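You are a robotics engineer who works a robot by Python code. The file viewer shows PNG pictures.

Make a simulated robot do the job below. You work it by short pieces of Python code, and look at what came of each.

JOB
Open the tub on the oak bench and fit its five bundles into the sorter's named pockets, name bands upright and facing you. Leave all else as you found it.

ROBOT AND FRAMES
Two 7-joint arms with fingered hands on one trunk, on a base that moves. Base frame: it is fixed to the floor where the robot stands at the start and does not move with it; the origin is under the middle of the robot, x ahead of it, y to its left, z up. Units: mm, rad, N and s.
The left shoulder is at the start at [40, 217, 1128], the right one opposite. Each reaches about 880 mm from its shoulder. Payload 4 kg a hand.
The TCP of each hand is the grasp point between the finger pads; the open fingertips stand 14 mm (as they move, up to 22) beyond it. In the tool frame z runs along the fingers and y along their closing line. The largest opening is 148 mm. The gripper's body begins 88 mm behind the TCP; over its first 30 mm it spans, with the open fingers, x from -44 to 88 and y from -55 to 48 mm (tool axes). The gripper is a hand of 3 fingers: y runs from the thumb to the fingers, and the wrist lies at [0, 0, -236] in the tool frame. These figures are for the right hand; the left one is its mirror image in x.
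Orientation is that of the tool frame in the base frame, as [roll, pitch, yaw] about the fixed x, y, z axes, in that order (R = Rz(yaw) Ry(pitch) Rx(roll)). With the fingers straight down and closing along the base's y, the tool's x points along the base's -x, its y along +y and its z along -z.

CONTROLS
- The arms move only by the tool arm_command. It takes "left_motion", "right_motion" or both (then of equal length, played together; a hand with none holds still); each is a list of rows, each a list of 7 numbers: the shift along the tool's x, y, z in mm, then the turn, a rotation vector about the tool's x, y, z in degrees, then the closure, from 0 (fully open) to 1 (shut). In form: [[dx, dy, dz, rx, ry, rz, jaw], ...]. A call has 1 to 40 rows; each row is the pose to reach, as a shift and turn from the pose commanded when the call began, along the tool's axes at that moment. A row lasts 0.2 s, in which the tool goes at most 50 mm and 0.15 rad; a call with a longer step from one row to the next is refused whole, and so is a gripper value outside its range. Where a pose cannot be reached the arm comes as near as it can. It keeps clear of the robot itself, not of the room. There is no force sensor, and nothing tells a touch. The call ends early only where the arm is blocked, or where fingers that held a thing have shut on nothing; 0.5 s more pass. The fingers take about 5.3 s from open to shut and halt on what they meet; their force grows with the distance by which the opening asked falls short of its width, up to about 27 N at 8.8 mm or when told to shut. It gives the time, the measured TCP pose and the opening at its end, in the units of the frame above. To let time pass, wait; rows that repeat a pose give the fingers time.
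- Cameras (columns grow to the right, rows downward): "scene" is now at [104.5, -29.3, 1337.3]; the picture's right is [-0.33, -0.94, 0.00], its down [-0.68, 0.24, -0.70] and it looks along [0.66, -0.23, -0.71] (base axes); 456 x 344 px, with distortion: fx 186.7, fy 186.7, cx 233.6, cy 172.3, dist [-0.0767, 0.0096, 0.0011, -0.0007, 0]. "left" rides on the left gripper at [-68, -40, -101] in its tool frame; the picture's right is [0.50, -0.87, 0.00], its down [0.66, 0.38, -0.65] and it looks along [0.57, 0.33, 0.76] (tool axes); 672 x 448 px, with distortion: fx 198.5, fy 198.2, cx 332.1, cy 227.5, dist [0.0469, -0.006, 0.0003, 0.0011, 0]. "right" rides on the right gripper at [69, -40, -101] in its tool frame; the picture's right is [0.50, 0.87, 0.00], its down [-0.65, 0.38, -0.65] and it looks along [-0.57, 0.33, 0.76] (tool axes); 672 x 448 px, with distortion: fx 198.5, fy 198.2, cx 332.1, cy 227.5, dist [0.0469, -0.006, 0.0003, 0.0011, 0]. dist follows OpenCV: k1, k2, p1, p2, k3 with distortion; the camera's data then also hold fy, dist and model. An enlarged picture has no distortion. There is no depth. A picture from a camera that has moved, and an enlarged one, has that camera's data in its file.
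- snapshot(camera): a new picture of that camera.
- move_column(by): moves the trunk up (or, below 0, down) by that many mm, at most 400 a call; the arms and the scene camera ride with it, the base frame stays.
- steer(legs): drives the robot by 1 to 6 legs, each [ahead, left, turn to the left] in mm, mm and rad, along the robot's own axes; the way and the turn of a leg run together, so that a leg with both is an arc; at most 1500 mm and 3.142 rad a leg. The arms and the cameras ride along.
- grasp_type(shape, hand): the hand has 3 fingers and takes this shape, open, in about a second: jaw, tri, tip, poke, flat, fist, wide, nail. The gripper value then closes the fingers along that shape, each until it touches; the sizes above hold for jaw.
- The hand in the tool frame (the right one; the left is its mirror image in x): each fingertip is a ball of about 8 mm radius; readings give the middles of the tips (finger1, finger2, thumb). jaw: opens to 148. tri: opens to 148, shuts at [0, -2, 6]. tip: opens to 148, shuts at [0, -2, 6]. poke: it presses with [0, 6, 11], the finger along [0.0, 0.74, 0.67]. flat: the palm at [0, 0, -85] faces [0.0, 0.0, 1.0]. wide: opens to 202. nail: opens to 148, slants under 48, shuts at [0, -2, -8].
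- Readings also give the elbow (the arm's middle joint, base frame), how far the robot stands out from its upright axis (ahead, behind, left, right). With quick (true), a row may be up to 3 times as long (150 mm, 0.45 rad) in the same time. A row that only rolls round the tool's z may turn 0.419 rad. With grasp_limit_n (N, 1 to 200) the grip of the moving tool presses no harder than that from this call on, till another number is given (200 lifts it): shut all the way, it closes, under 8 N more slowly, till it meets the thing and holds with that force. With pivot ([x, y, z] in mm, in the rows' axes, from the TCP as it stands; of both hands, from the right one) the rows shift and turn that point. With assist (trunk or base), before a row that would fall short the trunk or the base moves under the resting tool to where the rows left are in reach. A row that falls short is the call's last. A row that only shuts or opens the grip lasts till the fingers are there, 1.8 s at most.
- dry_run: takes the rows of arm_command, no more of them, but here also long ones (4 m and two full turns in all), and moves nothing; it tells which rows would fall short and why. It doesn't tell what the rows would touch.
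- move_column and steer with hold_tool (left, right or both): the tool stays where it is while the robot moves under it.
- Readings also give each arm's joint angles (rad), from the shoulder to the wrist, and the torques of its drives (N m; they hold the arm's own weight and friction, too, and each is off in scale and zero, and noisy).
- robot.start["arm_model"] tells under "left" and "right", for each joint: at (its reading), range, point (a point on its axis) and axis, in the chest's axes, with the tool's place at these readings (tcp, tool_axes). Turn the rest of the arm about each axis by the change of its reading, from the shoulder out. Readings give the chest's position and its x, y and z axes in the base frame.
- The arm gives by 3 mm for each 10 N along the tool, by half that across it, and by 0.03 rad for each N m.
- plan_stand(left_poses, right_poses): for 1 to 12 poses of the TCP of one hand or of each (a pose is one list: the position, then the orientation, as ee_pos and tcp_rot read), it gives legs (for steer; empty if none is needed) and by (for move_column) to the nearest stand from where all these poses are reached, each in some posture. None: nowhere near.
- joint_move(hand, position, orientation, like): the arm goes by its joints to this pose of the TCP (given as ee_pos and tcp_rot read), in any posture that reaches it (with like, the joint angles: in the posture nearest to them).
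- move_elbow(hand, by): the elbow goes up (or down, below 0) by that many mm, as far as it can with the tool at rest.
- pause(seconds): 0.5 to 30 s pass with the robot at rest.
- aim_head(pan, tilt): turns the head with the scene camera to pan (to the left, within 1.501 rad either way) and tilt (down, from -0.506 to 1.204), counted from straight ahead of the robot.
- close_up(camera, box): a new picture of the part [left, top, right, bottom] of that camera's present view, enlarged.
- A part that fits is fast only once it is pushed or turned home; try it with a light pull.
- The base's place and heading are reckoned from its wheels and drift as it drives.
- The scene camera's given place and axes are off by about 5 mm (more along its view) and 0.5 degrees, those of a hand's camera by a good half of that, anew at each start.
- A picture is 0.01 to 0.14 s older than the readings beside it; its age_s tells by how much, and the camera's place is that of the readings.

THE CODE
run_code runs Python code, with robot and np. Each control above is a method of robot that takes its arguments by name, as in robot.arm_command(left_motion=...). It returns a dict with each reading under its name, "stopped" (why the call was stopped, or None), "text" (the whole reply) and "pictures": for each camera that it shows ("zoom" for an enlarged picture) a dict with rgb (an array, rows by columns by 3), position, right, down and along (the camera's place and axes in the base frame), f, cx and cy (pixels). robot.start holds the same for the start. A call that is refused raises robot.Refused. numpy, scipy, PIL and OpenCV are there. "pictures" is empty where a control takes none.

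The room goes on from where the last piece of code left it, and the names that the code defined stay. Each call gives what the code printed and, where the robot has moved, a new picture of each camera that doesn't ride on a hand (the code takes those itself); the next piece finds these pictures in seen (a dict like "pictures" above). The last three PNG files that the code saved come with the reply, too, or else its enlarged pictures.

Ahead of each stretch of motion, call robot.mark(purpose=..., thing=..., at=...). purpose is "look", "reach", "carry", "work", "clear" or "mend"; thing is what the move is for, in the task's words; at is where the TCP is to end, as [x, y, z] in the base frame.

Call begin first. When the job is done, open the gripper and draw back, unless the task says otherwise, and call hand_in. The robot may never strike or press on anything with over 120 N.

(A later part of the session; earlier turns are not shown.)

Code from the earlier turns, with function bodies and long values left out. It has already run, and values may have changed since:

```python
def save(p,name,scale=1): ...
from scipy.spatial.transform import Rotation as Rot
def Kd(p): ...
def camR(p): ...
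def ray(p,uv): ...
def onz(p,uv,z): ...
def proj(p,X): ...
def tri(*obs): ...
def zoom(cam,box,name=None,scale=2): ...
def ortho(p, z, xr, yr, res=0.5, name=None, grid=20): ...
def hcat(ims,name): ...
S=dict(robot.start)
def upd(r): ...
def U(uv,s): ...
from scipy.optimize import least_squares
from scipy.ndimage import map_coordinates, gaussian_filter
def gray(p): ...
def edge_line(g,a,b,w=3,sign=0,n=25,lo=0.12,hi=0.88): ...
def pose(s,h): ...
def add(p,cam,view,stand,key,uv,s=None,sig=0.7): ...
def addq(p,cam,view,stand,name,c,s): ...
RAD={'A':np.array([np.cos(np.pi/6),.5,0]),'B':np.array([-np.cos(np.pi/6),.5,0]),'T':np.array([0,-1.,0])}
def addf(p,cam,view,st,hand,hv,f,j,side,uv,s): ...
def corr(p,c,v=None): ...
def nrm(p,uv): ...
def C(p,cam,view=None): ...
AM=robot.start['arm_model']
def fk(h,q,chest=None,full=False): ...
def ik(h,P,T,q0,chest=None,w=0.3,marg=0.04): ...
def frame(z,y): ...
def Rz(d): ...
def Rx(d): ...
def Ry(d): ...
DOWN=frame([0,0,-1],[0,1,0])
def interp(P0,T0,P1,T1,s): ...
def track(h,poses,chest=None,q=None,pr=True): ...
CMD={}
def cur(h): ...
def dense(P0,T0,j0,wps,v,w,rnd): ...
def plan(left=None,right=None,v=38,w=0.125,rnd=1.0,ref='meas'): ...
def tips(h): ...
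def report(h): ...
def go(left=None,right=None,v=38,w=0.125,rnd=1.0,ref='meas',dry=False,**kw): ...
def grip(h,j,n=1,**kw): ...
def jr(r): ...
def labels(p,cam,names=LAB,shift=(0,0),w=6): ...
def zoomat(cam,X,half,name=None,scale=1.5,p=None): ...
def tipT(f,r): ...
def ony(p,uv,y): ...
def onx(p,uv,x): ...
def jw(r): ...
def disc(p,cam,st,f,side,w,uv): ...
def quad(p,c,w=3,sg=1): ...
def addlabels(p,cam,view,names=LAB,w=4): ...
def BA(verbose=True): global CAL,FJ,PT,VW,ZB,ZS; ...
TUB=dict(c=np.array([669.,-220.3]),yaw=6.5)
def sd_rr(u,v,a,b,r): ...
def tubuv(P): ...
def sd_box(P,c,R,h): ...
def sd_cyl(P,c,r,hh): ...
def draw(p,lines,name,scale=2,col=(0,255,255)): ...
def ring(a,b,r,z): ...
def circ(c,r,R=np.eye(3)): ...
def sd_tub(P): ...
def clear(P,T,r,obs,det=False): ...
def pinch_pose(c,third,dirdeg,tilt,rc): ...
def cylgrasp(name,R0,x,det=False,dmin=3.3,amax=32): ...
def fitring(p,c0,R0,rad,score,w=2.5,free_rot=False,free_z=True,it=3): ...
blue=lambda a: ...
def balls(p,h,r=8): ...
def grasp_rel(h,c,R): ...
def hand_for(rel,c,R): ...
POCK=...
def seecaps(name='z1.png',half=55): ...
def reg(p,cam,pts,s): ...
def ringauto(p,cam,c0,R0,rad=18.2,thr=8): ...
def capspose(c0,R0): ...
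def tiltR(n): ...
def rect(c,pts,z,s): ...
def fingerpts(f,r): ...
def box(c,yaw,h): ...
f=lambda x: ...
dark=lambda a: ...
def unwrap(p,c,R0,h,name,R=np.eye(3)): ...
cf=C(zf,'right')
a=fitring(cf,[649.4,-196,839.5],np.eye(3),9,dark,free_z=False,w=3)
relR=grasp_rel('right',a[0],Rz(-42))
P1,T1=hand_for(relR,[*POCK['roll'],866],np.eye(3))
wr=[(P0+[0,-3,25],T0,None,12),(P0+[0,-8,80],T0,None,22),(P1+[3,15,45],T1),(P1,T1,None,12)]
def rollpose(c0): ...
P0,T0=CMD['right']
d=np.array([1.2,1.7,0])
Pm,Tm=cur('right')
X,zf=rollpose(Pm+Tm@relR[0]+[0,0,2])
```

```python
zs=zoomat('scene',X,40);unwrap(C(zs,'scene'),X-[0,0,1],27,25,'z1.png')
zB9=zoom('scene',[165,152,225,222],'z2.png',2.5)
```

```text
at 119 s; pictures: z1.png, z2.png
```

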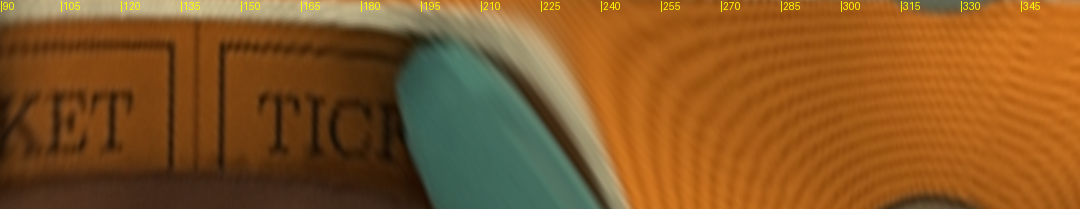

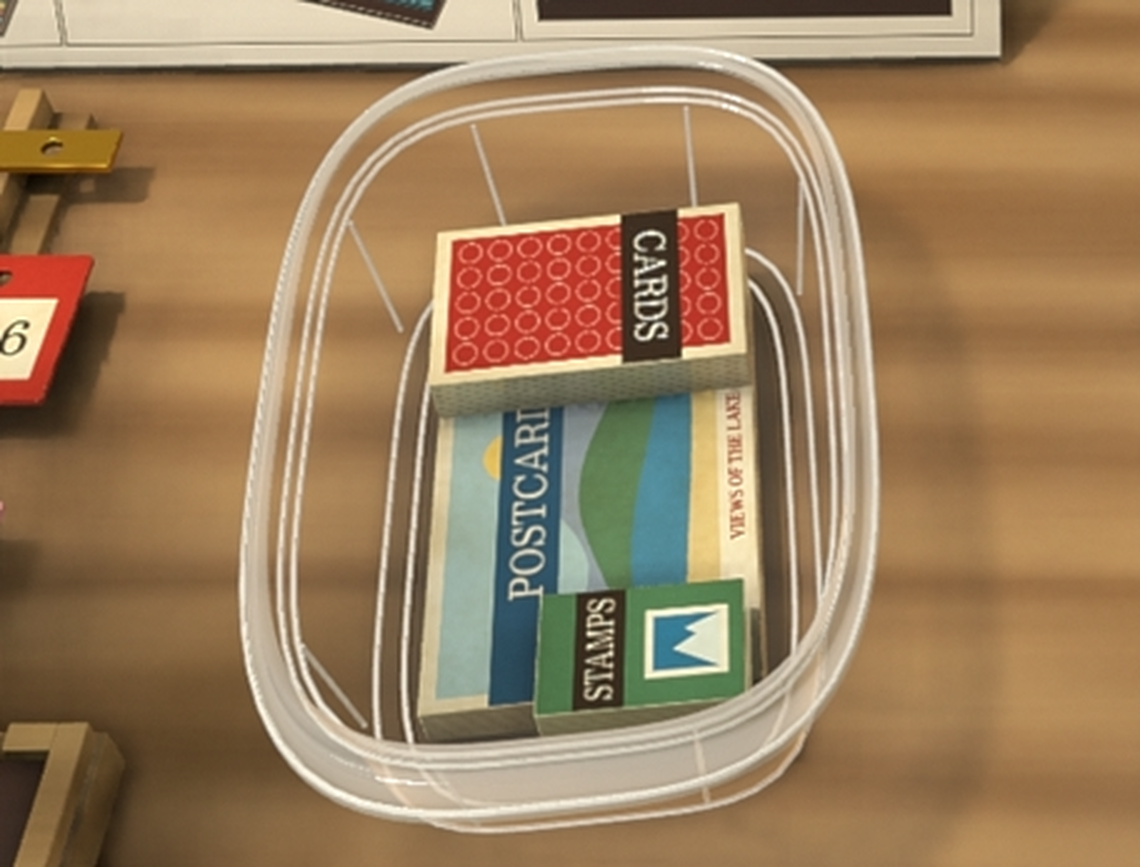

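```python
robot.mark(purpose='clear',thing='tickets bundle',at=[580,-553,890])
P0,T0=CMD['right']
r=go(None,[(P0+[0,0,-1],T0,1.0)],v=2,ref='cmd',rnd=0)
r=grip('right',jr(40))
r=go(None,[(P0+[0,0,38],T0)],v=12,ref='cmd')
X,zf=rollpose(np.array([579.4,-555,849]))
cs=C(zB9,'scene')
for n,pts,z in(('cards',[(437,233),(738,204),(747,353),(428,386)],830),('stamps',[(539,595),(743,578),(745,697),(535,716)],828)):
    X=rect(cs,pts,z,2.5);d=X[0]-X[1]+X[3]-X[2];print(n,X.mean(0),np.linalg.norm(X-np.roll(X,-1,0),axis=1),np.degrees(np.arctan2(d[1],d[0]))-90)
print('post',rect(cs,[(418,716),(440,420),(751,392),(757,600)],814,2.5))
print('rib',onz(cs,U((349,222),2.5),852),onz(cs,U((303,646),2.5),852))
```

```text
right t 119.4 pos [ 578.9 -551.7  850.8] dP [-0.8  1.4  0.8] dR [0.1 0.  0.3] gap 49.2 q [1.49, 0.86, -1.62, 2.22, -2.26, 1.84, 1.48] tq [12.01, -2.29, 4.98, 0.81, 0.16, 0.02, -0.03] tipsT [[28.8, 17.0, 6.0], [-27.8, 15.1, 5.9], [0.2, -33.4, 6.6]]
right t 121.1 pos [ 580.  -552.2  850.2] dP [0.3 0.9 0.2] dR [0.2 0.1 0.2] gap 57.6 q [1.49, 0.86, -1.62, 2.22, -2.26, 1.84, 1.48] tq [12.92, -2.06, 5.37, 0.81, -0.09, 0.02, 0.02] tipsT [[28.7, 17.7, 4.8], [-28.5, 16.5, 4.6], [-0.5, -35.3, 5.0]]
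right t 122.7 pos [ 578.  -552.3  888.2] dP [-1.7  0.8 -0.8] dR [ 0.1 -0.   0.2] gap 63.7 q [1.57, 0.86, -1.58, 2.23, -2.19, 1.9, 1.46] tq [13.72, -1.78, 5.82, 0.16, 0.12, 0.12, -0.08] tipsT [[35.0, 20.1, 6.6], [-34.7, 20.1, 5.4], [-0.1, -39.9, 5.9]]
hand [ 581.2 -554.6  849. ] scene [ 579.7 -553.6  849. ] 60 tri [ 581.  -554.1  847.6] [0.4, 0.4] tilt [ 0.1 -0.4] [ 581.  -555.7  850.5] (37, np.float64(-0.0009581900818080317), np.float64(0.07111498282080231))
cards [ 723.8 -211.7  830. ] [88.8 57.5 88.9 57.7] 6.889637216530801
stamps [ 606.7 -239.5  828. ] [53.  35.6 52.4 35.8] 5.18196912222443
post [[ 594.8 -181.5  814. ]
 [ 690.  -171.2  814. ]
 [ 699.  -259.   814. ]
 [ 628.9 -266.1  814. ]]
rib [ 731.9 -146.1  852. ] [ 592.7 -161.9  852. ]
at 123 s; pictures: scene, z1.png, z2.png
```

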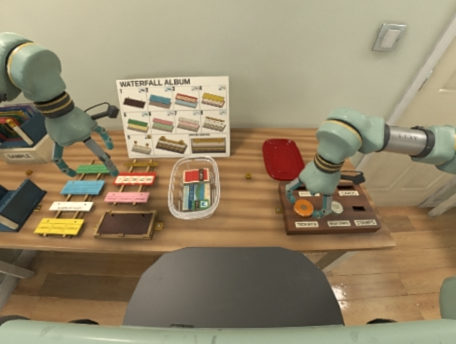

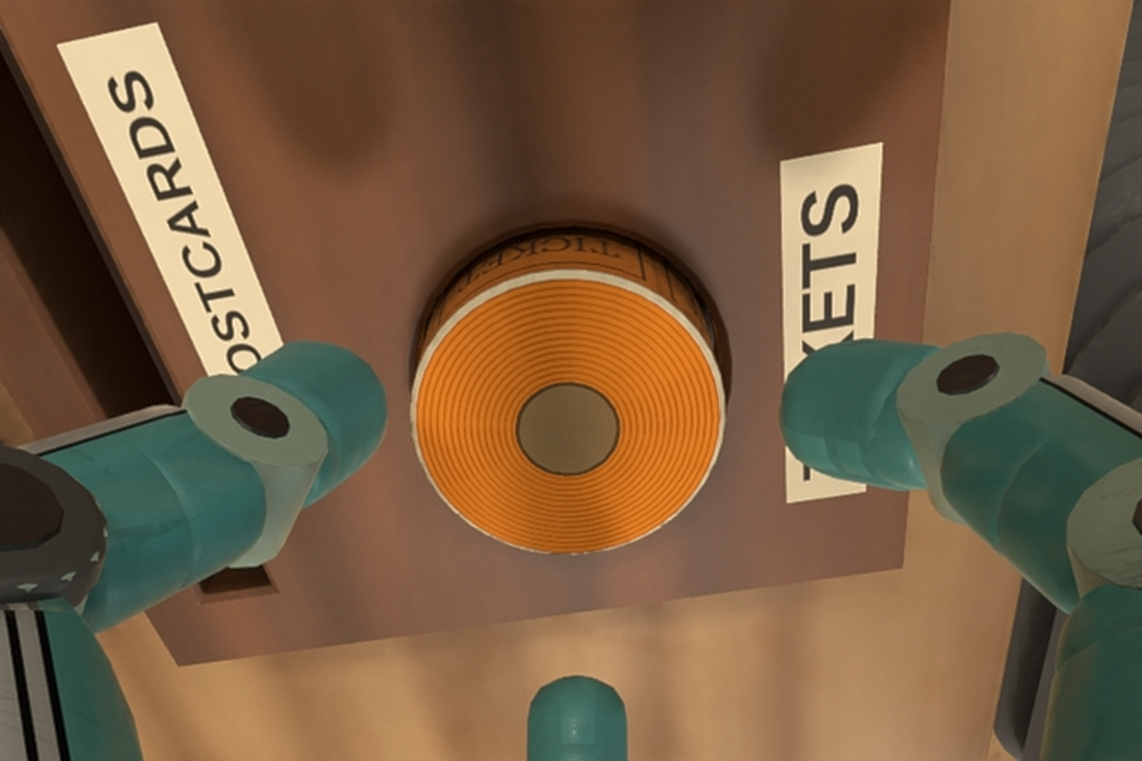

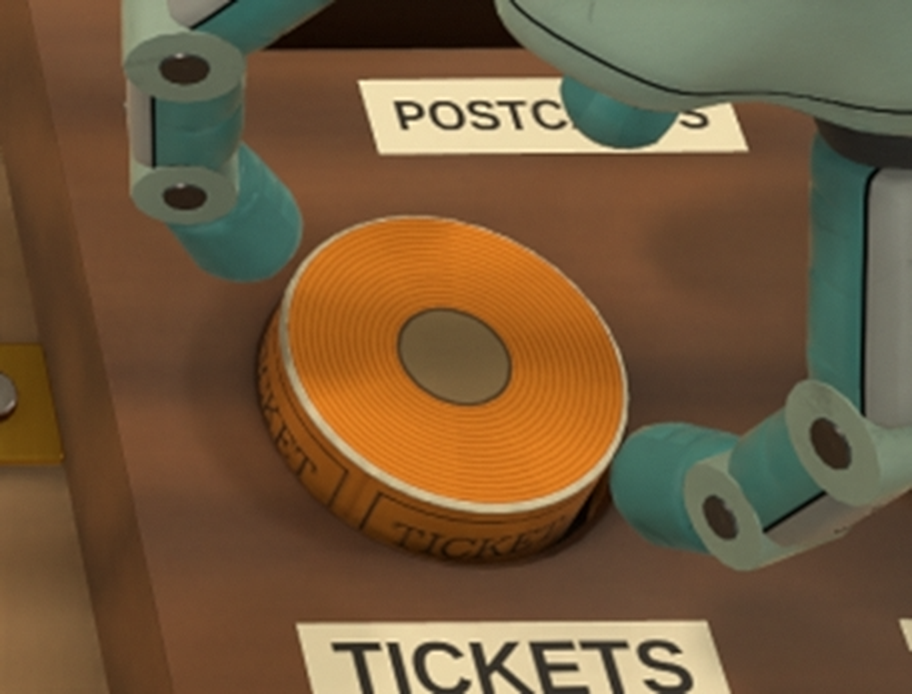

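```python
DIM={'cards':np.array([57.3,88.8,15.5]),'stamps':np.array([35.4,52.6,14.]),'post':np.array([140,89,13.])} # e_r,e_u,e_n
BP={'cards':(np.array([723.8,-212.2,822.1]),Rz(186.9)),'stamps':(np.array([606.7,-240,821.3]),Rz(5.2)),'post':(np.array([594.8,-182,807.8])+Rz(6)@[70,-44.5,0],Rz(6))}
TUB.update(c=np.array([669.2,-217.9]),yaw=6.0)
OB={'tub':sd_tub}
for k in BP: OB[k]=(lambda k:lambda P:sd_box(P,*BP[k],DIM[k]/2))(k)
RFIN=np.array([[0,-1,0],[0,0,1],[-1,0,0]],float).T
def boxgrasp(name,P,T,r0,det=False):
    c,R=BP[name];out={};info={}
    for f in 'ABT':
        rs=np.arange(r0,6,-0.25);X=P+(RAD[f]*(rs[:,None]+1.5)+[0,0,7])@T.T;d=OB[name](X)-8
        out[f+'self']=d[0];i=np.argmax(d<0) if d.min()<0 else np.argmin(d);info[f]=(float(rs[i]),np.round((X[i]-c)@R,1).tolist())
        p,ra=fingerpts(f,r0);X=P+p@T.T
        for k in OB:
            if k!=name: out[f+k]=(OB[k](X)-ra).min()
    return ({k:round(float(v),1) for k,v in out.items() if v<5},info) if det else out
c,R=BP['cards'];uu=Rz(6.9)@[1,0,0]
for r0,off in((51,-15),(53,-17),(56,-20)):
    print(r0,boxgrasp('cards',np.r_[(c+off*uu)[:2],831],Rz(-23.1)@DOWN,r0,True))
c,R=BP['stamps']
for nm,psi,r0,o in(('iv',65.2,32,(0,4)),('i',5.2,32,(0,-2)),('iii near',35.2,38,(10,0)),('iii far',-24.8,38,(-9,0))):
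    print(nm,boxgrasp('stamps',np.r_[(c+R@[*o,0])[:2],831],Rz(psi)@DOWN,r0,True))
c,R=BP['post']
for nm,psi,r0,o in(('single top',66,74,(0,-18)),('single bottom',6,74,(0,18)),('single near',36,64,(-17,0)),('single far',-24,64,(17,0))):
    print(nm,{k:v for k,v in boxgrasp('post',np.r_[(c+R@[*o,0])[:2],818],Rz(psi)@DOWN,r0,True)[0].items() if 'tub' in k or 'self' in k},boxgrasp('post',np.r_[(c+R@[*o,0])[:2],818],Rz(psi)@DOWN,r0,True)[1])
```

```text
51 ({'Aself': 4.6, 'Apost': 1.4, 'Bself': 0.9, 'Btub': -3.6, 'Tself': 4.6, 'Ttub': 3.7, 'Tpost': 1.4}, {'A': (41.75, [36.6, -37.5, 1.9]), 'B': (50.0, [-36.5, -0.0, 1.9]), 'T': (41.75, [36.6, 37.5, 1.9])})
53 ({'Atub': 4.2, 'Apost': 1.7, 'Bself': 0.9, 'Btub': -3.0, 'Ttub': 2.6, 'Tpost': 1.6}, {'A': (37.75, [36.6, -34.0, 1.9]), 'B': (52.0, [-36.5, 0.0, 1.9]), 'T': (37.75, [36.6, 34.0, 1.9])})
56 ({'Atub': 2.5, 'Apost': 2.6, 'Bself': 0.9, 'Btub': -2.0, 'Ttub': 0.8, 'Tpost': 2.5}, {'A': (31.75, [36.6, -28.8, 1.9]), 'B': (55.0, [-36.5, -0.0, 1.9]), 'T': (31.75, [36.6, 28.8, 1.9])})
iv ({'Aself': 3.3, 'Atub': -11.9, 'Bself': 3.2, 'Bpost': 1.4, 'Tself': 3.3, 'Tpost': 1.4}, {'A': (28.0, [-25.5, -10.8, 2.7]), 'B': (28.75, [-0.0, 34.3, 2.7]), 'T': (28.0, [25.5, -10.7, 2.7])})
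i ({'Aself': 3.3, 'Atub': -9.4, 'Bself': 3.3, 'Bpost': 1.4, 'Tself': 1.2, 'Ttub': -11.0, 'Tpost': 2.6}, {'A': (28.0, [-25.5, 12.7, 2.7]), 'B': (28.0, [25.5, 12.7, 2.7]), 'T': (30.75, [-0.0, -34.3, 2.7])})
iii near ({'Aself': 3.8, 'Atub': -10.6, 'Bpost': 1.4, 'Ttub': -5.1, 'Tpost': 2.2}, {'A': (34.0, [-25.5, 0.0, 2.7]), 'B': (29.75, [25.6, 27.1, 2.7]), 'T': (29.75, [25.6, -27.1, 2.7])})
iii far ({'Atub': -3.1, 'Bself': 4.8, 'Bpost': 1.4, 'Ttub': -19.1}, {'A': (31.25, [-25.4, 28.4, 2.7]), 'B': (33.0, [25.5, 0.0, 2.7]), 'T': (31.25, [-25.4, -28.4, 2.7])})
single top {'Aself': 3.2, 'Atub': -3.0, 'Bself': 5.0, 'Btub': -0.9, 'Tself': 3.3, 'Ttub': -3.0} {'A': (67.5, [-59.8, -52.5, 3.2]), 'B': (69.0, [-0.0, 52.5, 3.2]), 'T': (67.5, [59.8, -52.5, 3.2])}
single bottom {'Aself': 3.2, 'Atub': -1.0, 'Bself': 3.2, 'Btub': -0.9, 'Tself': 5.0, 'Ttub': -2.9} {'A': (67.5, [-59.8, 52.5, 3.2]), 'B': (67.5, [59.8, 52.5, 3.2]), 'T': (69.0, [0.0, -52.5, 3.2])}
single near {'Aself': 4.5, 'Atub': 0.7, 'Bself': 4.2, 'Btub': -3.4, 'Tself': 4.2, 'Ttub': -5.4} {'A': (59.25, [-77.7, -0.0, 3.2]), 'B': (59.0, [13.3, 52.4, 3.2]), 'T': (59.0, [13.3, -52.4, 3.2])}
single far {'Aself': 4.2, 'Atub': -3.4, 'Bself': 4.5, 'Btub': 0.7, 'Tself': 4.2, 'Ttub': -5.4} {'A': (59.0, [-13.3, 52.4, 3.2]), 'B': (59.25, [77.7, 0.0, 3.2]), 'T': (59.0, [-13.3, -52.4, 3.2])}
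at 123 s; pictures: none, as the robot has not moved
```

```python
CAMT={'left':(np.array([-68,-40,-101.]),np.array([.57,.33,.76])),'right':(np.array([69,-40,-101.]),np.array([-.57,.33,.76]))}
def handpts(h,r):
    P=[];Rr_=[];N=[]
    for f in 'ABT':
        p,ra=fingerpts(f,r);P+=list(p);Rr_+=list(ra);N+=[f]*len(p)
        P+=[RAD[f]*28+[0,0,-108],-RAD[f]*18+[0,0,-108]];Rr_+=[22,22];N+=['palm']*2
    for z in(-135,-160,-185,-210,-236): P.append([0,0,z]);Rr_.append(40 if z>-200 else 52);N.append('body')
    c,a=CAMT[h];P+=[c-a*16,c*[.7,.7,1]+[0,0,-28]];Rr_+=[24,16];N+=['cam']*2
    return np.array(P,float),np.array(Rr_,float),N
def handclear(pl,Tl,rl,pr,Tr,rr):
    a,ra,na=handpts('left',rl);b,rb,nb=handpts('right',rr)
    D=np.linalg.norm((pl+a@Tl.T)[:,None]-(pr+b@Tr.T)[None],axis=2)-ra[:,None]-rb[None];i,j=np.unravel_index(D.argmin(),D.shape);return round(D[i,j],1),na[i],nb[j]
def recv_in_obj(name,psi,depth,r,lat=0):
    # right hand vertical with yaw psi when the bundle stands in its final pose; single finger front if psi in (30,150,-90)
    T=RFIN.T@Rz(psi)@DOWN;front=(psi-30)%120==0;t=DIM[name][2]/2
    en=(t+5.3-r)*(1 if front else -1)
    return np.array([lat,DIM[name][1]/2-depth+6,en]),T
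def at(c,R,rel): return np.array(c,float)+R@rel[0],R@rel[1]
def margin(h,q): rg=np.array(AM[h]['range']);return np.minimum(q-rg[:,0],rg[:,1]-q).min()
def track2(h,poses,q):
    q=np.array(q);P0,T0=fk(h,q);em=0;mm=9;L=0;qs=[]
    for P,T in poses:
        P=np.array(P,float);n=max(1,int(max(np.linalg.norm(P-P0)/120,Rot.from_matrix(T@T0.T).magnitude()/0.4)))
        for s in np.linspace(0,1,n+1)[1:]:
            q2,e=ik(h,*interp(P0,T0,P,T,s),q);L+=np.abs(q2-q).max();q=q2;em=max(em,e);mm=min(mm,margin(h,q))
        P0,T0=P,T;qs.append(q)
    return qs,round(em,1),round(mm,2),round(L,2)
c,R=BP['cards'];Tp=Rz(-23.1)@DOWN;giv=(np.array([12.3,0,8.9]),R.T@Tp);Pp=c+R@giv[0]
qL=track2('left',[(Pp+[0,0,90],Tp)],S['left_joint angles'])[0][-1];print(np.round(qL,2).tolist())
for psi in(30,-30,90):
    rec=recv_in_obj('cards',psi,14,18.5);print('psi',psi,handclear(*giv,46.5,*rec,18.5),handclear(*giv,46.5,*rec,28),handclear(*giv,53,*rec,18.5))
    for yaw,tilt in((0,35),(0,50),(30,45),(30,60),(60,60)):
        Rh=Rz(yaw)@Rx(-tilt)@Rz(180);ch_=np.array([660,-430,930])
        a=track2('left',[at(ch_,Rh,giv)],qL);b=track2('right',[at(ch_,Rh,rec),at([*POCK['cards'],890],RFIN,rec)],S['right_joint angles'])
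        print(' ',yaw,tilt,'L',np.round(a[0][0],2).tolist(),*a[1:],'R',np.round(b[0][0],2).tolist(),*b[1:],'cams',*[ (lambda P,T:P+T@CAMT[h][0])(*at(ch_,Rh,x)) for h,x in(('left',giv),('right',rec))])
```

```text
[1.74, 0.5, -1.74, 1.63, -1.98, 1.78, -1.4]
psi 30 (np.float64(7.9), 'T', 'T') (np.float64(9.3), 'T', 'T') (np.float64(9.8), 'T', 'T')
  0 35 L [1.42, 0.37, -1.36, 1.82, -1.97, 1.36, -1.05] 0.0 0.69 0.42 R [1.11, 0.93, -1.07, 1.84, -1.46, 1.26, 2.96] 0.0 0.04 3.45 cams [ 686.6 -423.2 1059.4] [ 590.9 -522.9 1036.9]
  0 50 L [1.25, 0.47, -1.26, 1.88, -1.89, 1.12, -1.1] 0.0 0.64 0.66 R [0.95, 0.63, -0.57, 1.88, -2.2, 2.04, 2.96] 0.0 0.04 3.69 cams [ 686.6 -389.9 1053.2] [ 590.9 -492.  1057.3]
  30 45 L [1.26, 0.38, -1.3, 2.14, -2.63, 1.45, -0.27] 0.0 0.23 1.13 R [1.34, 0.65, -1.19, 1.42, -1.65, 1.93, 2.27] 0.0 0.63 2.26 cams [ 668.4 -391.4 1056.2] [ 636.6 -527.7 1051.4]
  30 60 L [1.05, 0.47, -1.23, 2.23, -2.82, 1.21, -0.21] 0.4 0.04 1.33 R [1.42, 0.61, -1.21, 1.57, -1.87, 1.98, 2.43] 0.0 0.55 2.38 cams [ 652.6 -364.  1044.4] [ 619.6 -498.3 1066.1]
  60 60 L [2.27, -0.28, -2.34, 2.2, -2.82, 1.19, 1.67] 38.4 0.04 3.07 R [1.57, 0.43, -1.46, 1.27, -1.86, 2.21, 1.7] 0.0 0.66 1.63 cams [ 620.6 -376.5 1044.4] [ 659.2 -509.4 1066.1]
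psi -30 (np.float64(-9.2), 'T', 'T') (np.float64(-14.5), 'T', 'T') (np.float64(-8.9), 'T', 'T')
  0 35 L [1.42, 0.37, -1.36, 1.82, -1.97, 1.36, -1.05] 0.0 0.69 0.42 R [0.73, 0.29, 0.02, 1.59, -2.82, 2.82, 2.96] 55.6 0.04 4.07 cams [ 686.6 -423.2 1059.4] [ 659.9 -493.7 1078.6]
  0 50 L [1.25, 0.47, -1.26, 1.88, -1.89, 1.12, -1.1] 0.0 0.64 0.66 R [0.9, 0.38, -0.25, 1.53, -2.82, 2.82, 2.96] 77.6 0.04 3.94 cams [ 686.6 -389.9 1053.2] [ 659.9 -453.  1090. ]
  30 45 L [1.26, 0.38, -1.3, 2.14, -2.63, 1.45, -0.27] 0.0 0.23 1.13 R [1.03, 0.4, -0.49, 1.45, -2.6, 2.73, 2.96] 0.0 0.04 3.31 cams [ 668.4 -391.4 1056.2] [ 678.3 -462.  1087.4]
  30 60 L [1.05, 0.47, -1.23, 2.23, -2.82, 1.21, -0.21] 0.4 0.04 1.33 R [1.12, 0.39, -0.62, 1.57, -2.79, 2.82, 2.96] 4.5 0.04 3.29 cams [ 652.6 -364.  1044.4] [ 657.3 -425.7 1091.6]
  60 60 L [2.27, -0.28, -2.34, 2.2, -2.82, 1.19, 1.67] 38.4 0.04 3.07 R [1.5, 0.43, -1.32, 1.32, -2.01, 2.33, 2.75] 0.0 0.25 1.99 cams [ 620.6 -376.5 1044.4] [ 655.5 -427.6 1091.6]
psi 90 (np.float64(-9.2), 'T', 'A') (np.float64(-14.5), 'T', 'A') (np.float64(-8.9), 'T', 'A')
  0 35 L [1.42, 0.37, -1.36, 1.82, -1.97, 1.36, -1.05] 0.0 0.69 0.42 R [1.1, 0.91, -1.02, 1.85, -1.49, 1.3, 1.95] 0.0 0.48 2.7 cams [ 686.6 -423.2 1059.4] [ 591.  -562.4  980.5]
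  0 50 L [1.25, 0.47, -1.26, 1.88, -1.89, 1.12, -1.1] 0.0 0.64 0.66 R [1.26, 0.82, -1.09, 1.89, -1.76, 1.52, 2.12] 0.0 0.52 2.78 cams [ 686.6 -389.9 1053.2] [ 591.  -544.8 1013. ]
  30 45 L [1.26, 0.38, -1.3, 2.14, -2.63, 1.45, -0.27] 0.0 0.23 1.13 R [1.38, 0.65, -1.24, 1.45, -1.59, 1.88, 1.26] 0.0 0.68 2.01 cams [ 668.4 -391.4 1056.2] [ 661.  -569.8 1002.7]
  30 60 L [1.05, 0.47, -1.23, 2.23, -2.82, 1.21, -0.21] 0.4 0.04 1.33 R [1.47, 0.62, -1.29, 1.59, -1.78, 1.9, 1.44] 0.0 0.74 2.04 cams [ 652.6 -364.  1044.4] [ 649.6 -549.9 1031.7]
  60 60 L [2.27, -0.28, -2.34, 2.2, -2.82, 1.19, 1.67] 38.4 0.04 3.07 R [1.6, 0.44, -1.5, 1.32, -1.79, 2.16, 0.71] 0.0 0.7 1.61 cams [ 620.6 -376.5 1044.4] [ 710.9 -539.1 1031.7]
at 123 s; pictures: none, as the robot has not moved
```

```python
def tiltto(d,deg): return Rot.from_rotvec(np.cross([0,0,1],d)*np.radians(deg)).as_matrix()   # wrist leans toward d
def tipM(f,r): return RAD[f]*(r+1.5)+[0,0,7]
c,R=BP['cards'];Ts=tiltto(-uu,6)@Tp
tb=np.r_[(c+uu*(28.65+8.3))[:2],832.5];Ps=tb-Ts@tipM('B',52);print(boxgrasp('cards',Ps,Ts,52,True)[0],boxgrasp('cards',Ps+[0,0,20]-3*uu,Ts,52,True)[0])
rec=recv_in_obj('cards',30,14,18.5);Rh=Rz(22)@Rx(-45)@Rz(180);chv=np.array([650,-425,895.]);Pr,Tr=at(chv,Rh,rec)
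robot.mark(purpose='reach',thing='cards bundle',at=[float(x) for x in Pp])
wl=[(Ps+[-8,12,85],Ts,jr(52)),(Ps+[0,0,55]-3*uu,Ts),(Ps+[0,0,20]-3*uu,Ts,None,14)]
wr=[(Pr-Tr[:,2]*85,Tr,jr(29))]
r=go(wl,wr,dry=True)
if 'every row' in r['text']:
    r=go(wl,wr);print(tips('left'))
    zf=zoomat('left',[725,-212,835],80,'z1.png',1.8);zs6=zoom('scene',[155,130,235,222],'z2.png',2)
```

```text
{'Atub': 4.7, 'Apost': 1.7, 'Bself': 0.7, 'Btub': 0.2, 'Ttub': 3.1, 'Tpost': 1.6} {}
16 rows: every row is in reach
left fingertips at the last pose, as now bent (base frame): [[768.0, -205.0, 854.0], [665.0, -162.0, 844.0], [679.0, -274.0, 844.0]]
right fingertips at the last pose, as now bent (base frame): [[672.0, -478.0, 1002.0], [721.0, -505.0, 959.0], [656.0, -531.0, 959.0]]
left t 127.0 pos [ 702.3 -214.6  852.1] dP [-1.7  0.  -1.8] dR [ 0.3 -0.  -0.2] gap 87.7 q [1.63, 0.53, -1.78, 1.8, -2.16, 1.63, -1.18] tq [17.42, -0.12, 6.15, -1.11, -0.15, 0.04, 0.02] tipsT [[-45.0, 26.7, 5.7], [45.2, 25.7, 6.0], [-0.3, -52.1, 5.8]]
right t 127.0 pos [ 684.9 -509.1  977.1] dP [ 1.3 -0.9  0.1] dR [ 0.2 -0.2 -0.3] gap 43.8 q [1.36, 0.78, -1.15, 1.47, -1.62, 1.92, 2.34] tq [15.91, 0.07, 6.49, 1.93, 0.69, 0.13, 0.03] tipsT [[24.6, 13.8, 5.5], [-25.5, 14.9, 6.2], [0.5, -28.5, 5.5]]
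[[ 754.5 -207.8  851.9]
 [ 671.7 -173.   843.6]
 [ 682.8 -262.5  843.4]]
at 127 s; pictures: scene, z1.png, z2.png
```

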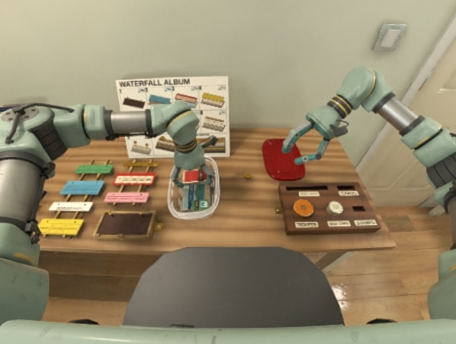

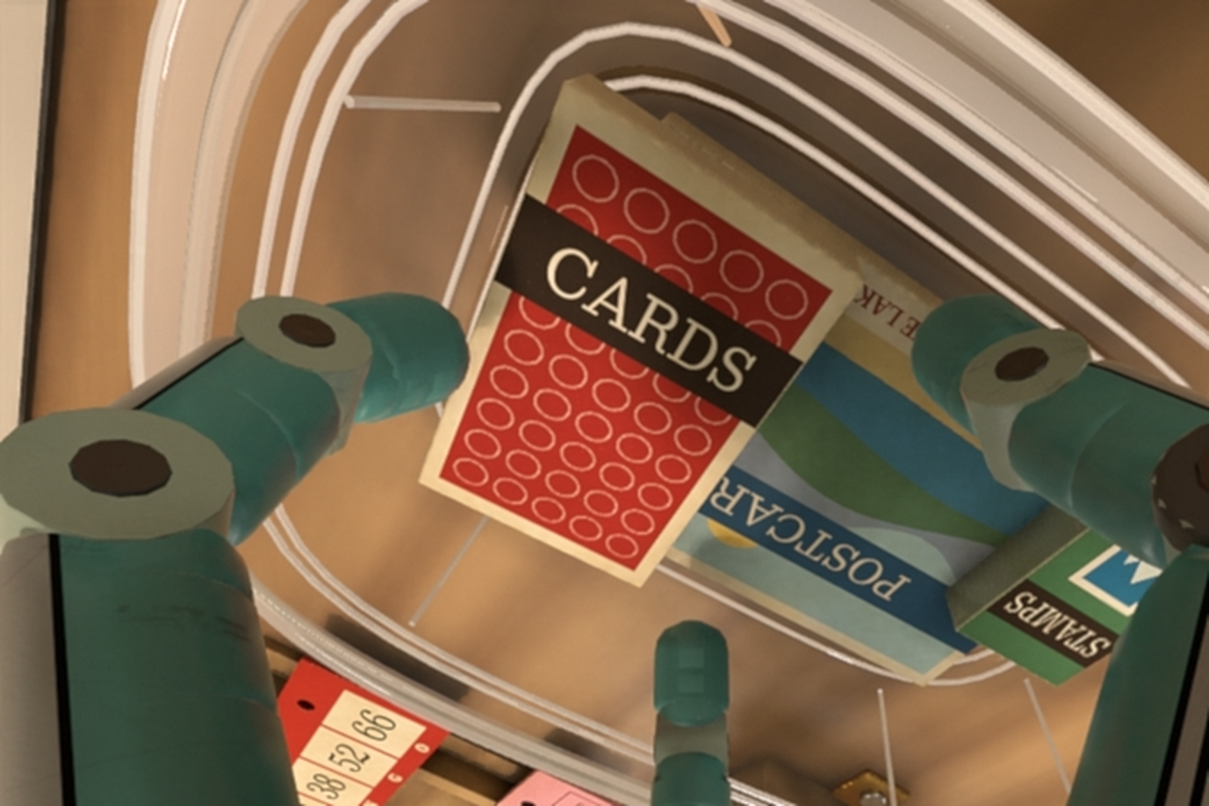

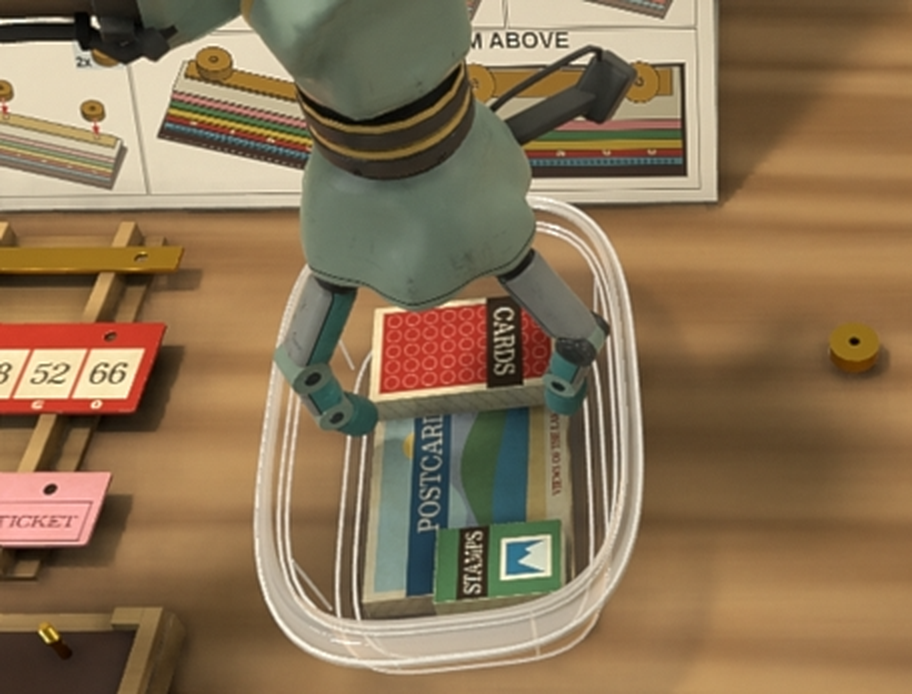

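```python
cl=C(zf,'left');zC1=zf
red=lambda p:{**p,'rgb':np.repeat(np.clip(p['rgb'][...,0].astype(float)-1.4*p['rgb'][...,1]+100,0,255)[...,None],3,2)}
q=quad(red(zf),[U(x,1.8) for x in((576,124),(834,291),(634,571),(438,476))]);X=np.array([onz(cl,u,830) for u in q]);print(X,X.mean(0),np.linalg.norm(X-np.roll(X,-1,0),axis=1))
cs=C(zB9,'scene');q2=quad(red(zB9),proj(cs,X));Y=np.array([onz(cs,u,830) for u in q2]);print(Y.mean(0),np.linalg.norm(Y-np.roll(Y,-1,0),axis=1))
for a,b in zip(q,q2): print(tri((cl,a),(cs,b)))
print([onz(cl,U(u,1.8),830) for u in((419,481),(641,588),(527,194),(495,278))])
print('rib',onz(cl,U((349,102),1.8),852),onz(cl,U((499,107),1.8),807),'ring',onz(cl,U((290,280),1.8),855))
draw(cl,[ring(108,66.5,45,856)]+balls(cl,'left'),'z1.png',1.8)
```

```text
[[ 752.8 -247.9  830. ]
 [ 703.4 -253.9  830. ]
 [ 693.9 -174.8  830. ]
 [ 743.2 -168.9  830. ]] [ 723.3 -211.4  830. ] [49.8 79.6 49.7 79.6]
[ 724.2 -211.5  830. ] [50.2 80.  49.9 80. ]
(array([ 752.7, -248.3,  831.4]), [0.1, 0.1])
(array([ 703.6, -254.2,  830.6]), [0.2, 0.2])
(array([ 694.1, -175.2,  830.6]), [0.2, 0.2])
(array([ 743.3, -169.3,  830.9]), [0.3, 0.3])
[array([ 746.4, -164.7,  830. ]), array([ 689.4, -171.3,  830. ]), array([ 754.4, -233.9,  830. ]), array([ 752.6, -217.6,  830. ])]
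rib [ 775.4 -237.1  852. ] [ 768.9 -235.5  807. ] ring [ 774.1 -210.1  855. ]
at 127 s; pictures: z1.png
```

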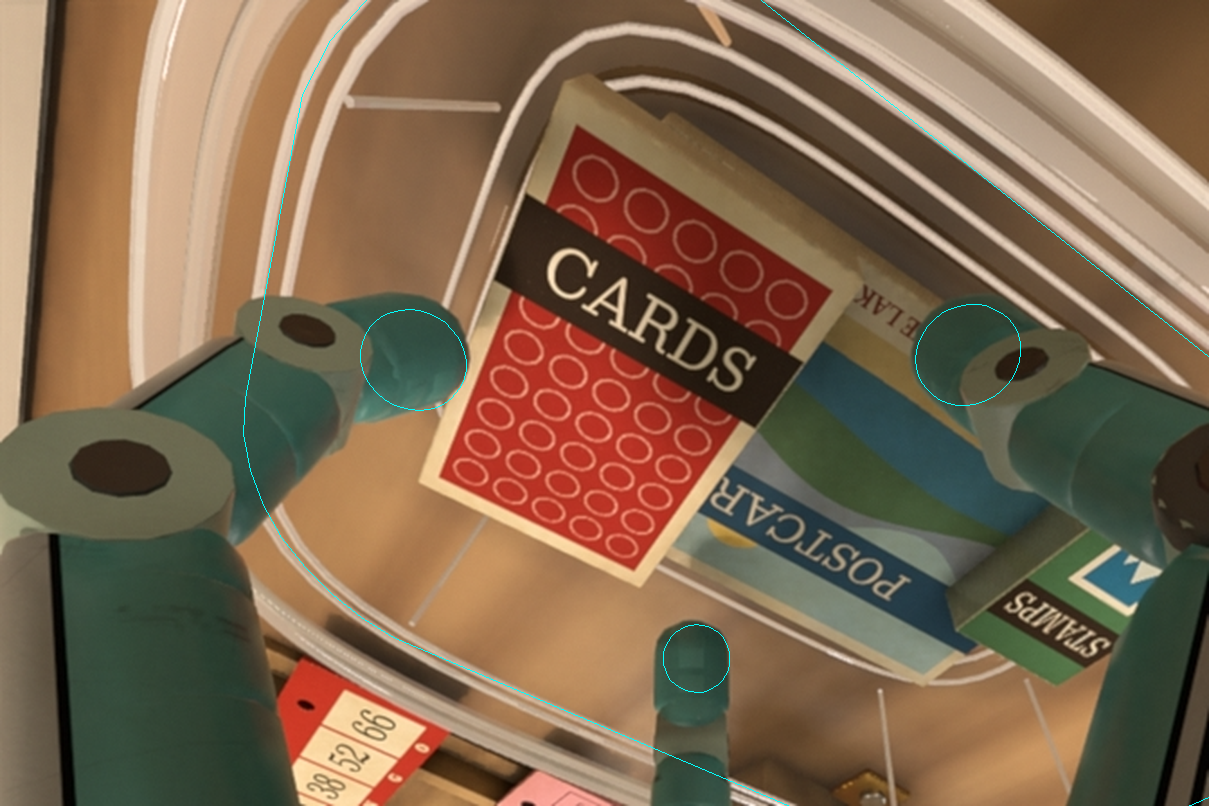

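```python
c=np.array([723.5,-211.8,822.6]);BP['cards']=(c,R)
tb=np.r_[(c+uu*(28.65+8.8))[:2],833.0];Ps=tb-Ts@tipM('B',52)
tb2=np.r_[(c+uu*(28.65+8-9.5))[:2],824.6];Pg=tb2-Tp@tipM('B',52)
r=go([(Ps+[0,0,8],Ts),(Ps,Ts),(Ps-11.5*uu,Ts)],v=4,rnd=0.5);print(tips('left'))
def cardspose(cam,c0,R0,name=None,half=65,w=8):
    zf=zoomat(cam,c0+R0[:,2]*7.7,half,name,1.5);cf=C(zf,cam);M=np.array([[-1,1,0],[1,1,0],[1,-1,0],[-1,-1,0]])*[24.8,39.7,0]+[0,0,7.7]
    return fitrect([(cf,red(zf))],M,c0,R0,w)
def fitrect(views,M,c0,R0,w=8,sg=1,lock=None):
    c,R=np.array(c0,float),R0
    for ww in (w,w/2.5,0.8):
        obs=[]
        for cf,im in views:
            g=gray(im);o1=[]
            for i in range(len(M)):
                a,b=M[i],M[(i+1)%len(M)];d=(b-a)/np.linalg.norm(b-a);n=np.cross(d,[0,0,1]);ts=np.arange(-ww,ww,0.05)
                for s in np.linspace(0.06,0.94,22):
                    p=a+(b-a)*s;uv=proj(cf,c+(p+ts[:,None]*n)@R.T)
                    if uv.min()<0 or uv[:,0].max()>g.shape[1] or uv[:,1].max()>g.shape[0]: continue
                    dv=np.gradient(map_coordinates(g,[uv[:,1],uv[:,0]],order=3,prefilter=False))*sg;dv=dv*(1-0.25*np.abs(ts)/ww)
                    k=np.argmax(dv>0.7*dv.max());k=k+np.argmax(dv[k:k+14]);o1.append((cf['position'],ray(cf,uv[k])[1],a,d,dv[k]))
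            th=0.35*np.percentile([o[4] for o in o1],70);obs+=[o for o in o1 if o[4]>th]
        O,V,A,D=[np.array([o[k] for o in obs]) for k in range(4)]
        def f(x):
            Rn=Rot.from_rotvec(x[3:]).as_matrix()@R;N=np.cross(V,D@Rn.T);N/=np.linalg.norm(N,axis=1)[:,None]
            return np.r_[((c+x[:3]+A@Rn.T-O)*N).sum(1),x*([0.01]*3+[0.5]*3 if lock is None else lock)]
        so=least_squares(f,np.zeros(6),loss='cauchy',f_scale=max(0.15,ww/8));c=c+so.x[:3];R=Rot.from_rotvec(so.x[3:]).as_matrix()@R
    e=np.abs(so.fun[:-6]);print('fit',c,'rot vs guess',Rot.from_matrix(R@R0.T).as_rotvec(degrees=True),'inliers',(e<0.3).sum(),'/',len(e),'med',np.median(e).round(2));return c,R
c,R=cardspose('left',c-10*uu,Rz(186.9),'z1.png',w=5)
zs6=zoom('scene',[155,130,235,222],'z2.png',2)
```

```text
left t 129.3 pos [ 696.7 -216.   837.1] dP [ 1.  -0.8  2.7] dR [-0.2  0.1  0.3] gap 88.3 q [1.6, 0.54, -1.79, 1.82, -2.19, 1.61, -1.14] tq [17.12, 0.41, 5.51, -0.16, -0.05, 0.11, 0.08] tipsT [[-46.0, 25.9, 6.1], [45.2, 25.7, 6.0], [-0.3, -52.1, 5.8]]
[[ 749.5 -209.9  836.4]
 [ 665.7 -174.7  828.3]
 [ 677.5 -264.1  828.9]]
fit [ 715.2 -211.8  822.2] rot vs guess [-0.1 -0.2 -0.2] inliers 78 / 78 med 0.0
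at 129 s; pictures: scene, z1.png, z2.png
```

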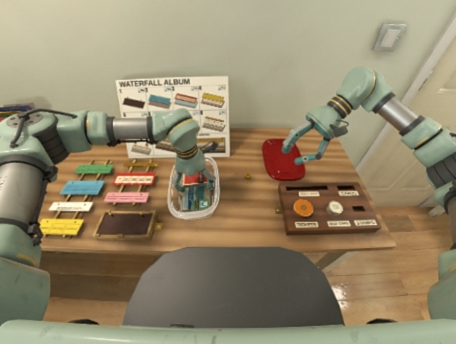

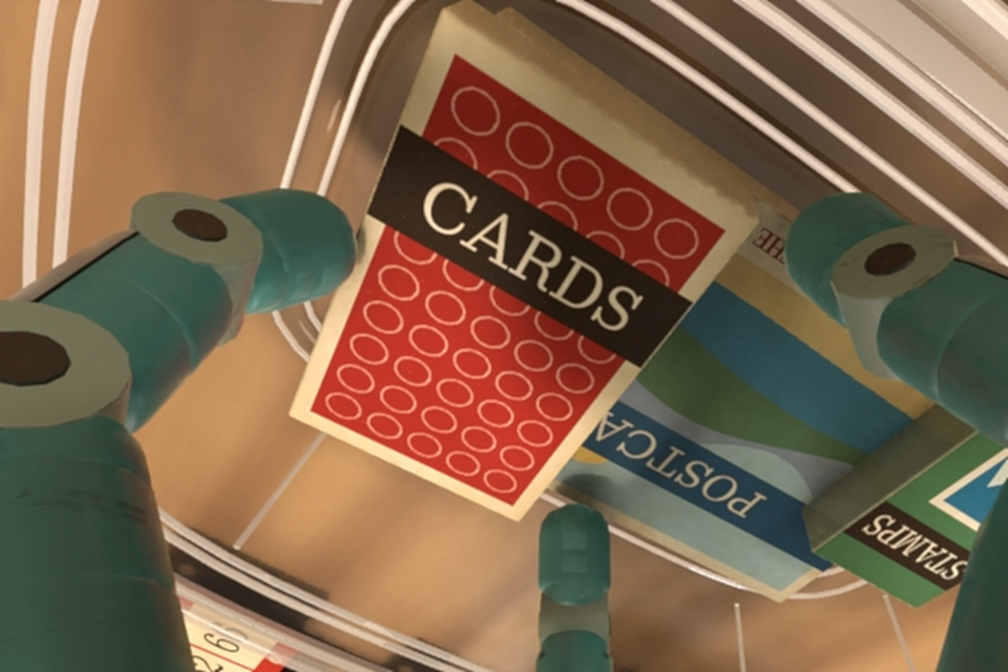

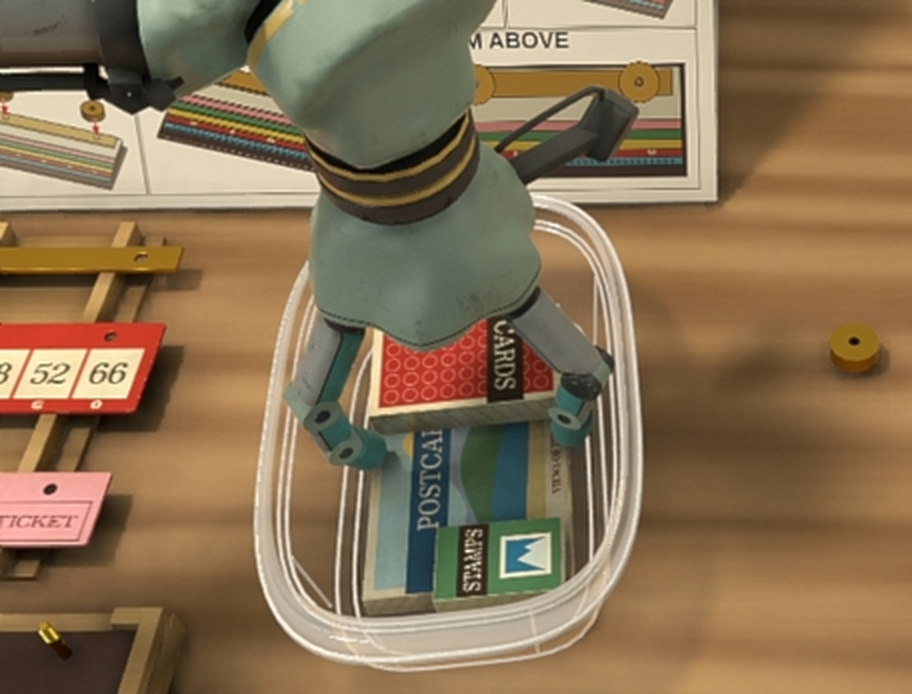

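```python
BP['cards']=(c,Rz(186.8))
tb2=np.r_[(c+uu*(28.65+10.3))[:2],824.2];Pg=tb2-Tp@tipM('B',50.5);print(Pg,boxgrasp('cards',Pg,Tp,50.5,True))
P0,T0=cur('left')
r=go([(P0+3*uu,T0),(Pg,Tp,jr(50.5))],v=3,w=0.03,rnd=0.5);print(tips('left'))
c,R=cardspose('left',c,Rz(186.9),'z1.png',w=3)
P0,T0=cur('left');print('hand in cards',R.T@(P0-c))
if abs((R.T@(P0-c))[1])<1.8 and (R.T@(P0-c))[2]<11:
    r=grip('left',1.0,grasp_limit_n=14);print(tips('left'))
    c,R=cardspose('left',c,Rz(186.9),'z1.png',w=5);P0,T0=cur('left');print('hand in cards',R.T@(P0-c),(tips('left')-c)@R)
zs6=zoom('scene',[155,130,235,222],'z2.png',2)
```

```text
[ 702.3 -213.4  831.2] ({'Aself': 2.5, 'Atub': 4.3, 'Apost': 1.8, 'Bself': 2.3, 'Btub': 3.1, 'Tself': 2.3, 'Tpost': 1.6}, {'A': (45.5, [36.6, -40.6, 2.0]), 'B': (48.0, [-36.4, -0.1, 2.0]), 'T': (45.75, [36.6, 41.0, 2.0])})
left t 131.2 pos [ 701.7 -211.6  830.4] dP [-0.6  1.8 -0.8] dR [ 0.2 -0.1 -0. ] gap 85.7 q [1.59, 0.52, -1.79, 1.69, -2.08, 1.62, -1.28] tq [17.27, 0.31, 5.4, -1.56, -0.27, -0.28, 0.01] tipsT [[-43.4, 24.8, 6.5], [43.7, 25.0, 5.7], [-0.3, -50.5, 6.2]]
[[ 751.4 -205.8  824. ]
 [ 671.3 -171.4  824.8]
 [ 682.2 -258.1  824. ]]
fit [ 715.5 -212.5  823.8] rot vs guess [-0.1 -0.  -0.3] inliers 78 / 78 med 0.0
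hand in cards [13.6 -2.4  6.6]
at 131 s; pictures: scene, z1.png, z2.png
```

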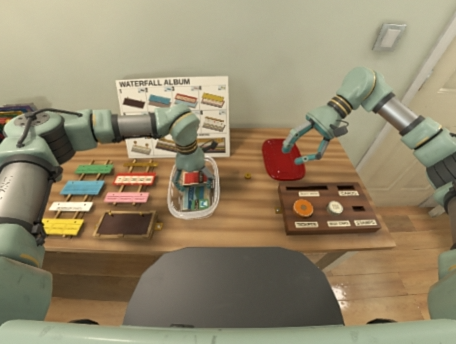

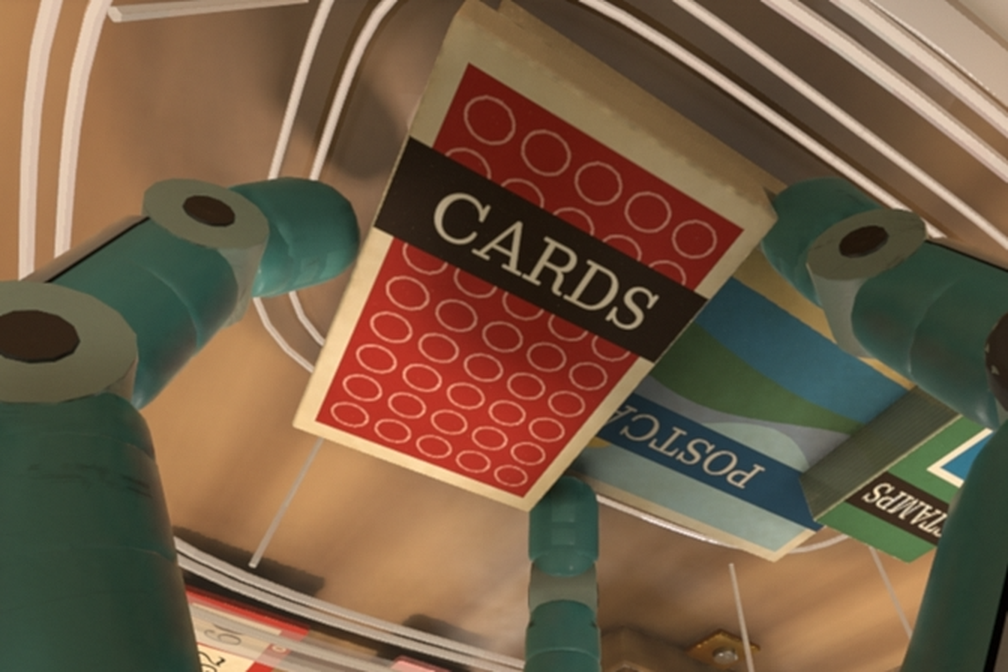

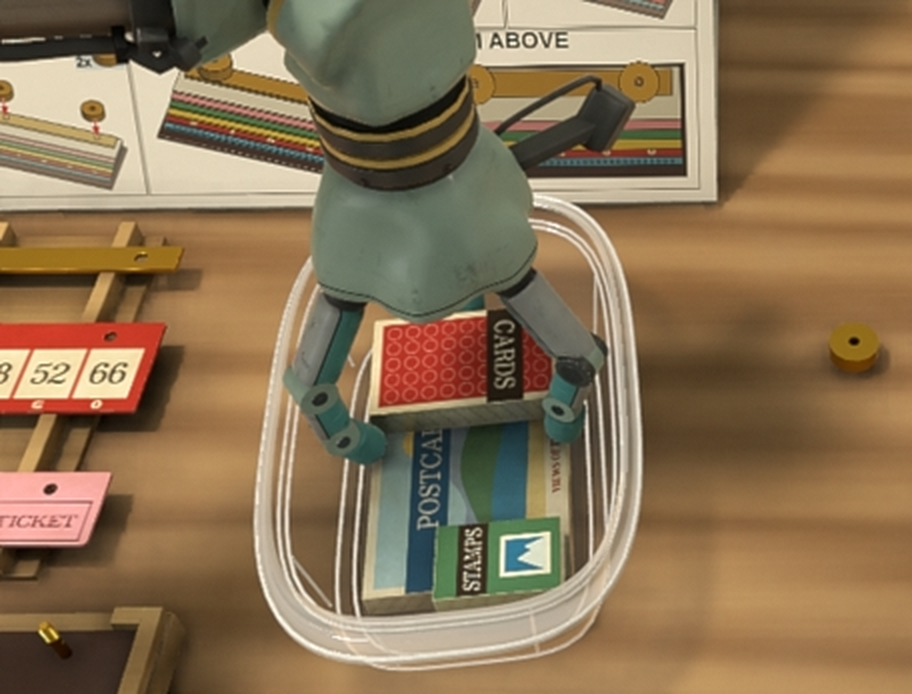

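```python
P0,T0=CMD['left']
r=go([(P0+R[:,1]*1.8+[0,0,0.7],T0,jr(48))],v=2,rnd=0,ref='cmd')
r=grip('left',1.0,grasp_limit_n=14)
c,R=cardspose('left',c,Rz(186.9),'z1.png',w=5);P0,T0=cur('left');print('hand in cards',R.T@(P0-c),(tips('left')-c)@R)
```

```text
left t 132.0 pos [ 704.3 -213.6  830.9] dP [ 1.8  1.6 -1. ] dR [-0.1 -0.3 -0.1] gap 69.1 q [1.58, 0.51, -1.79, 1.69, -2.07, 1.62, -1.28] tq [18.07, 0.18, 6.04, -0.51, 0.0, -0.02, 0.09] tipsT [[-40.4, 24.2, 5.9], [33.9, 12.5, 3.7], [-0.1, -40.9, 5.0]]
left t 133.1 pos [ 704.1 -213.5  830.8] dP [ 1.6  1.7 -1.1] dR [-0.2 -0.2 -0.1] gap 65.8 q [1.58, 0.51, -1.79, 1.69, -2.07, 1.62, -1.28] tq [18.2, 0.27, 6.29, -1.03, -0.11, 0.03, 0.09] tipsT [[-41.2, 25.0, 5.9], [30.6, 12.6, 3.9], [-0.7, -37.7, 5.4]]
fit [ 717.3 -213.4  823.3] rot vs guess [-0.1  0.6  1.8] inliers 78 / 78 med 0.0
hand in cards [13.2 -1.9  7.4] [[-35.1  -1.3   2.2]
 [ 32.4 -28.8   3.1]
 [ 32.4  30.5   1.8]]
at 133 s; pictures: scene, z1.png
```

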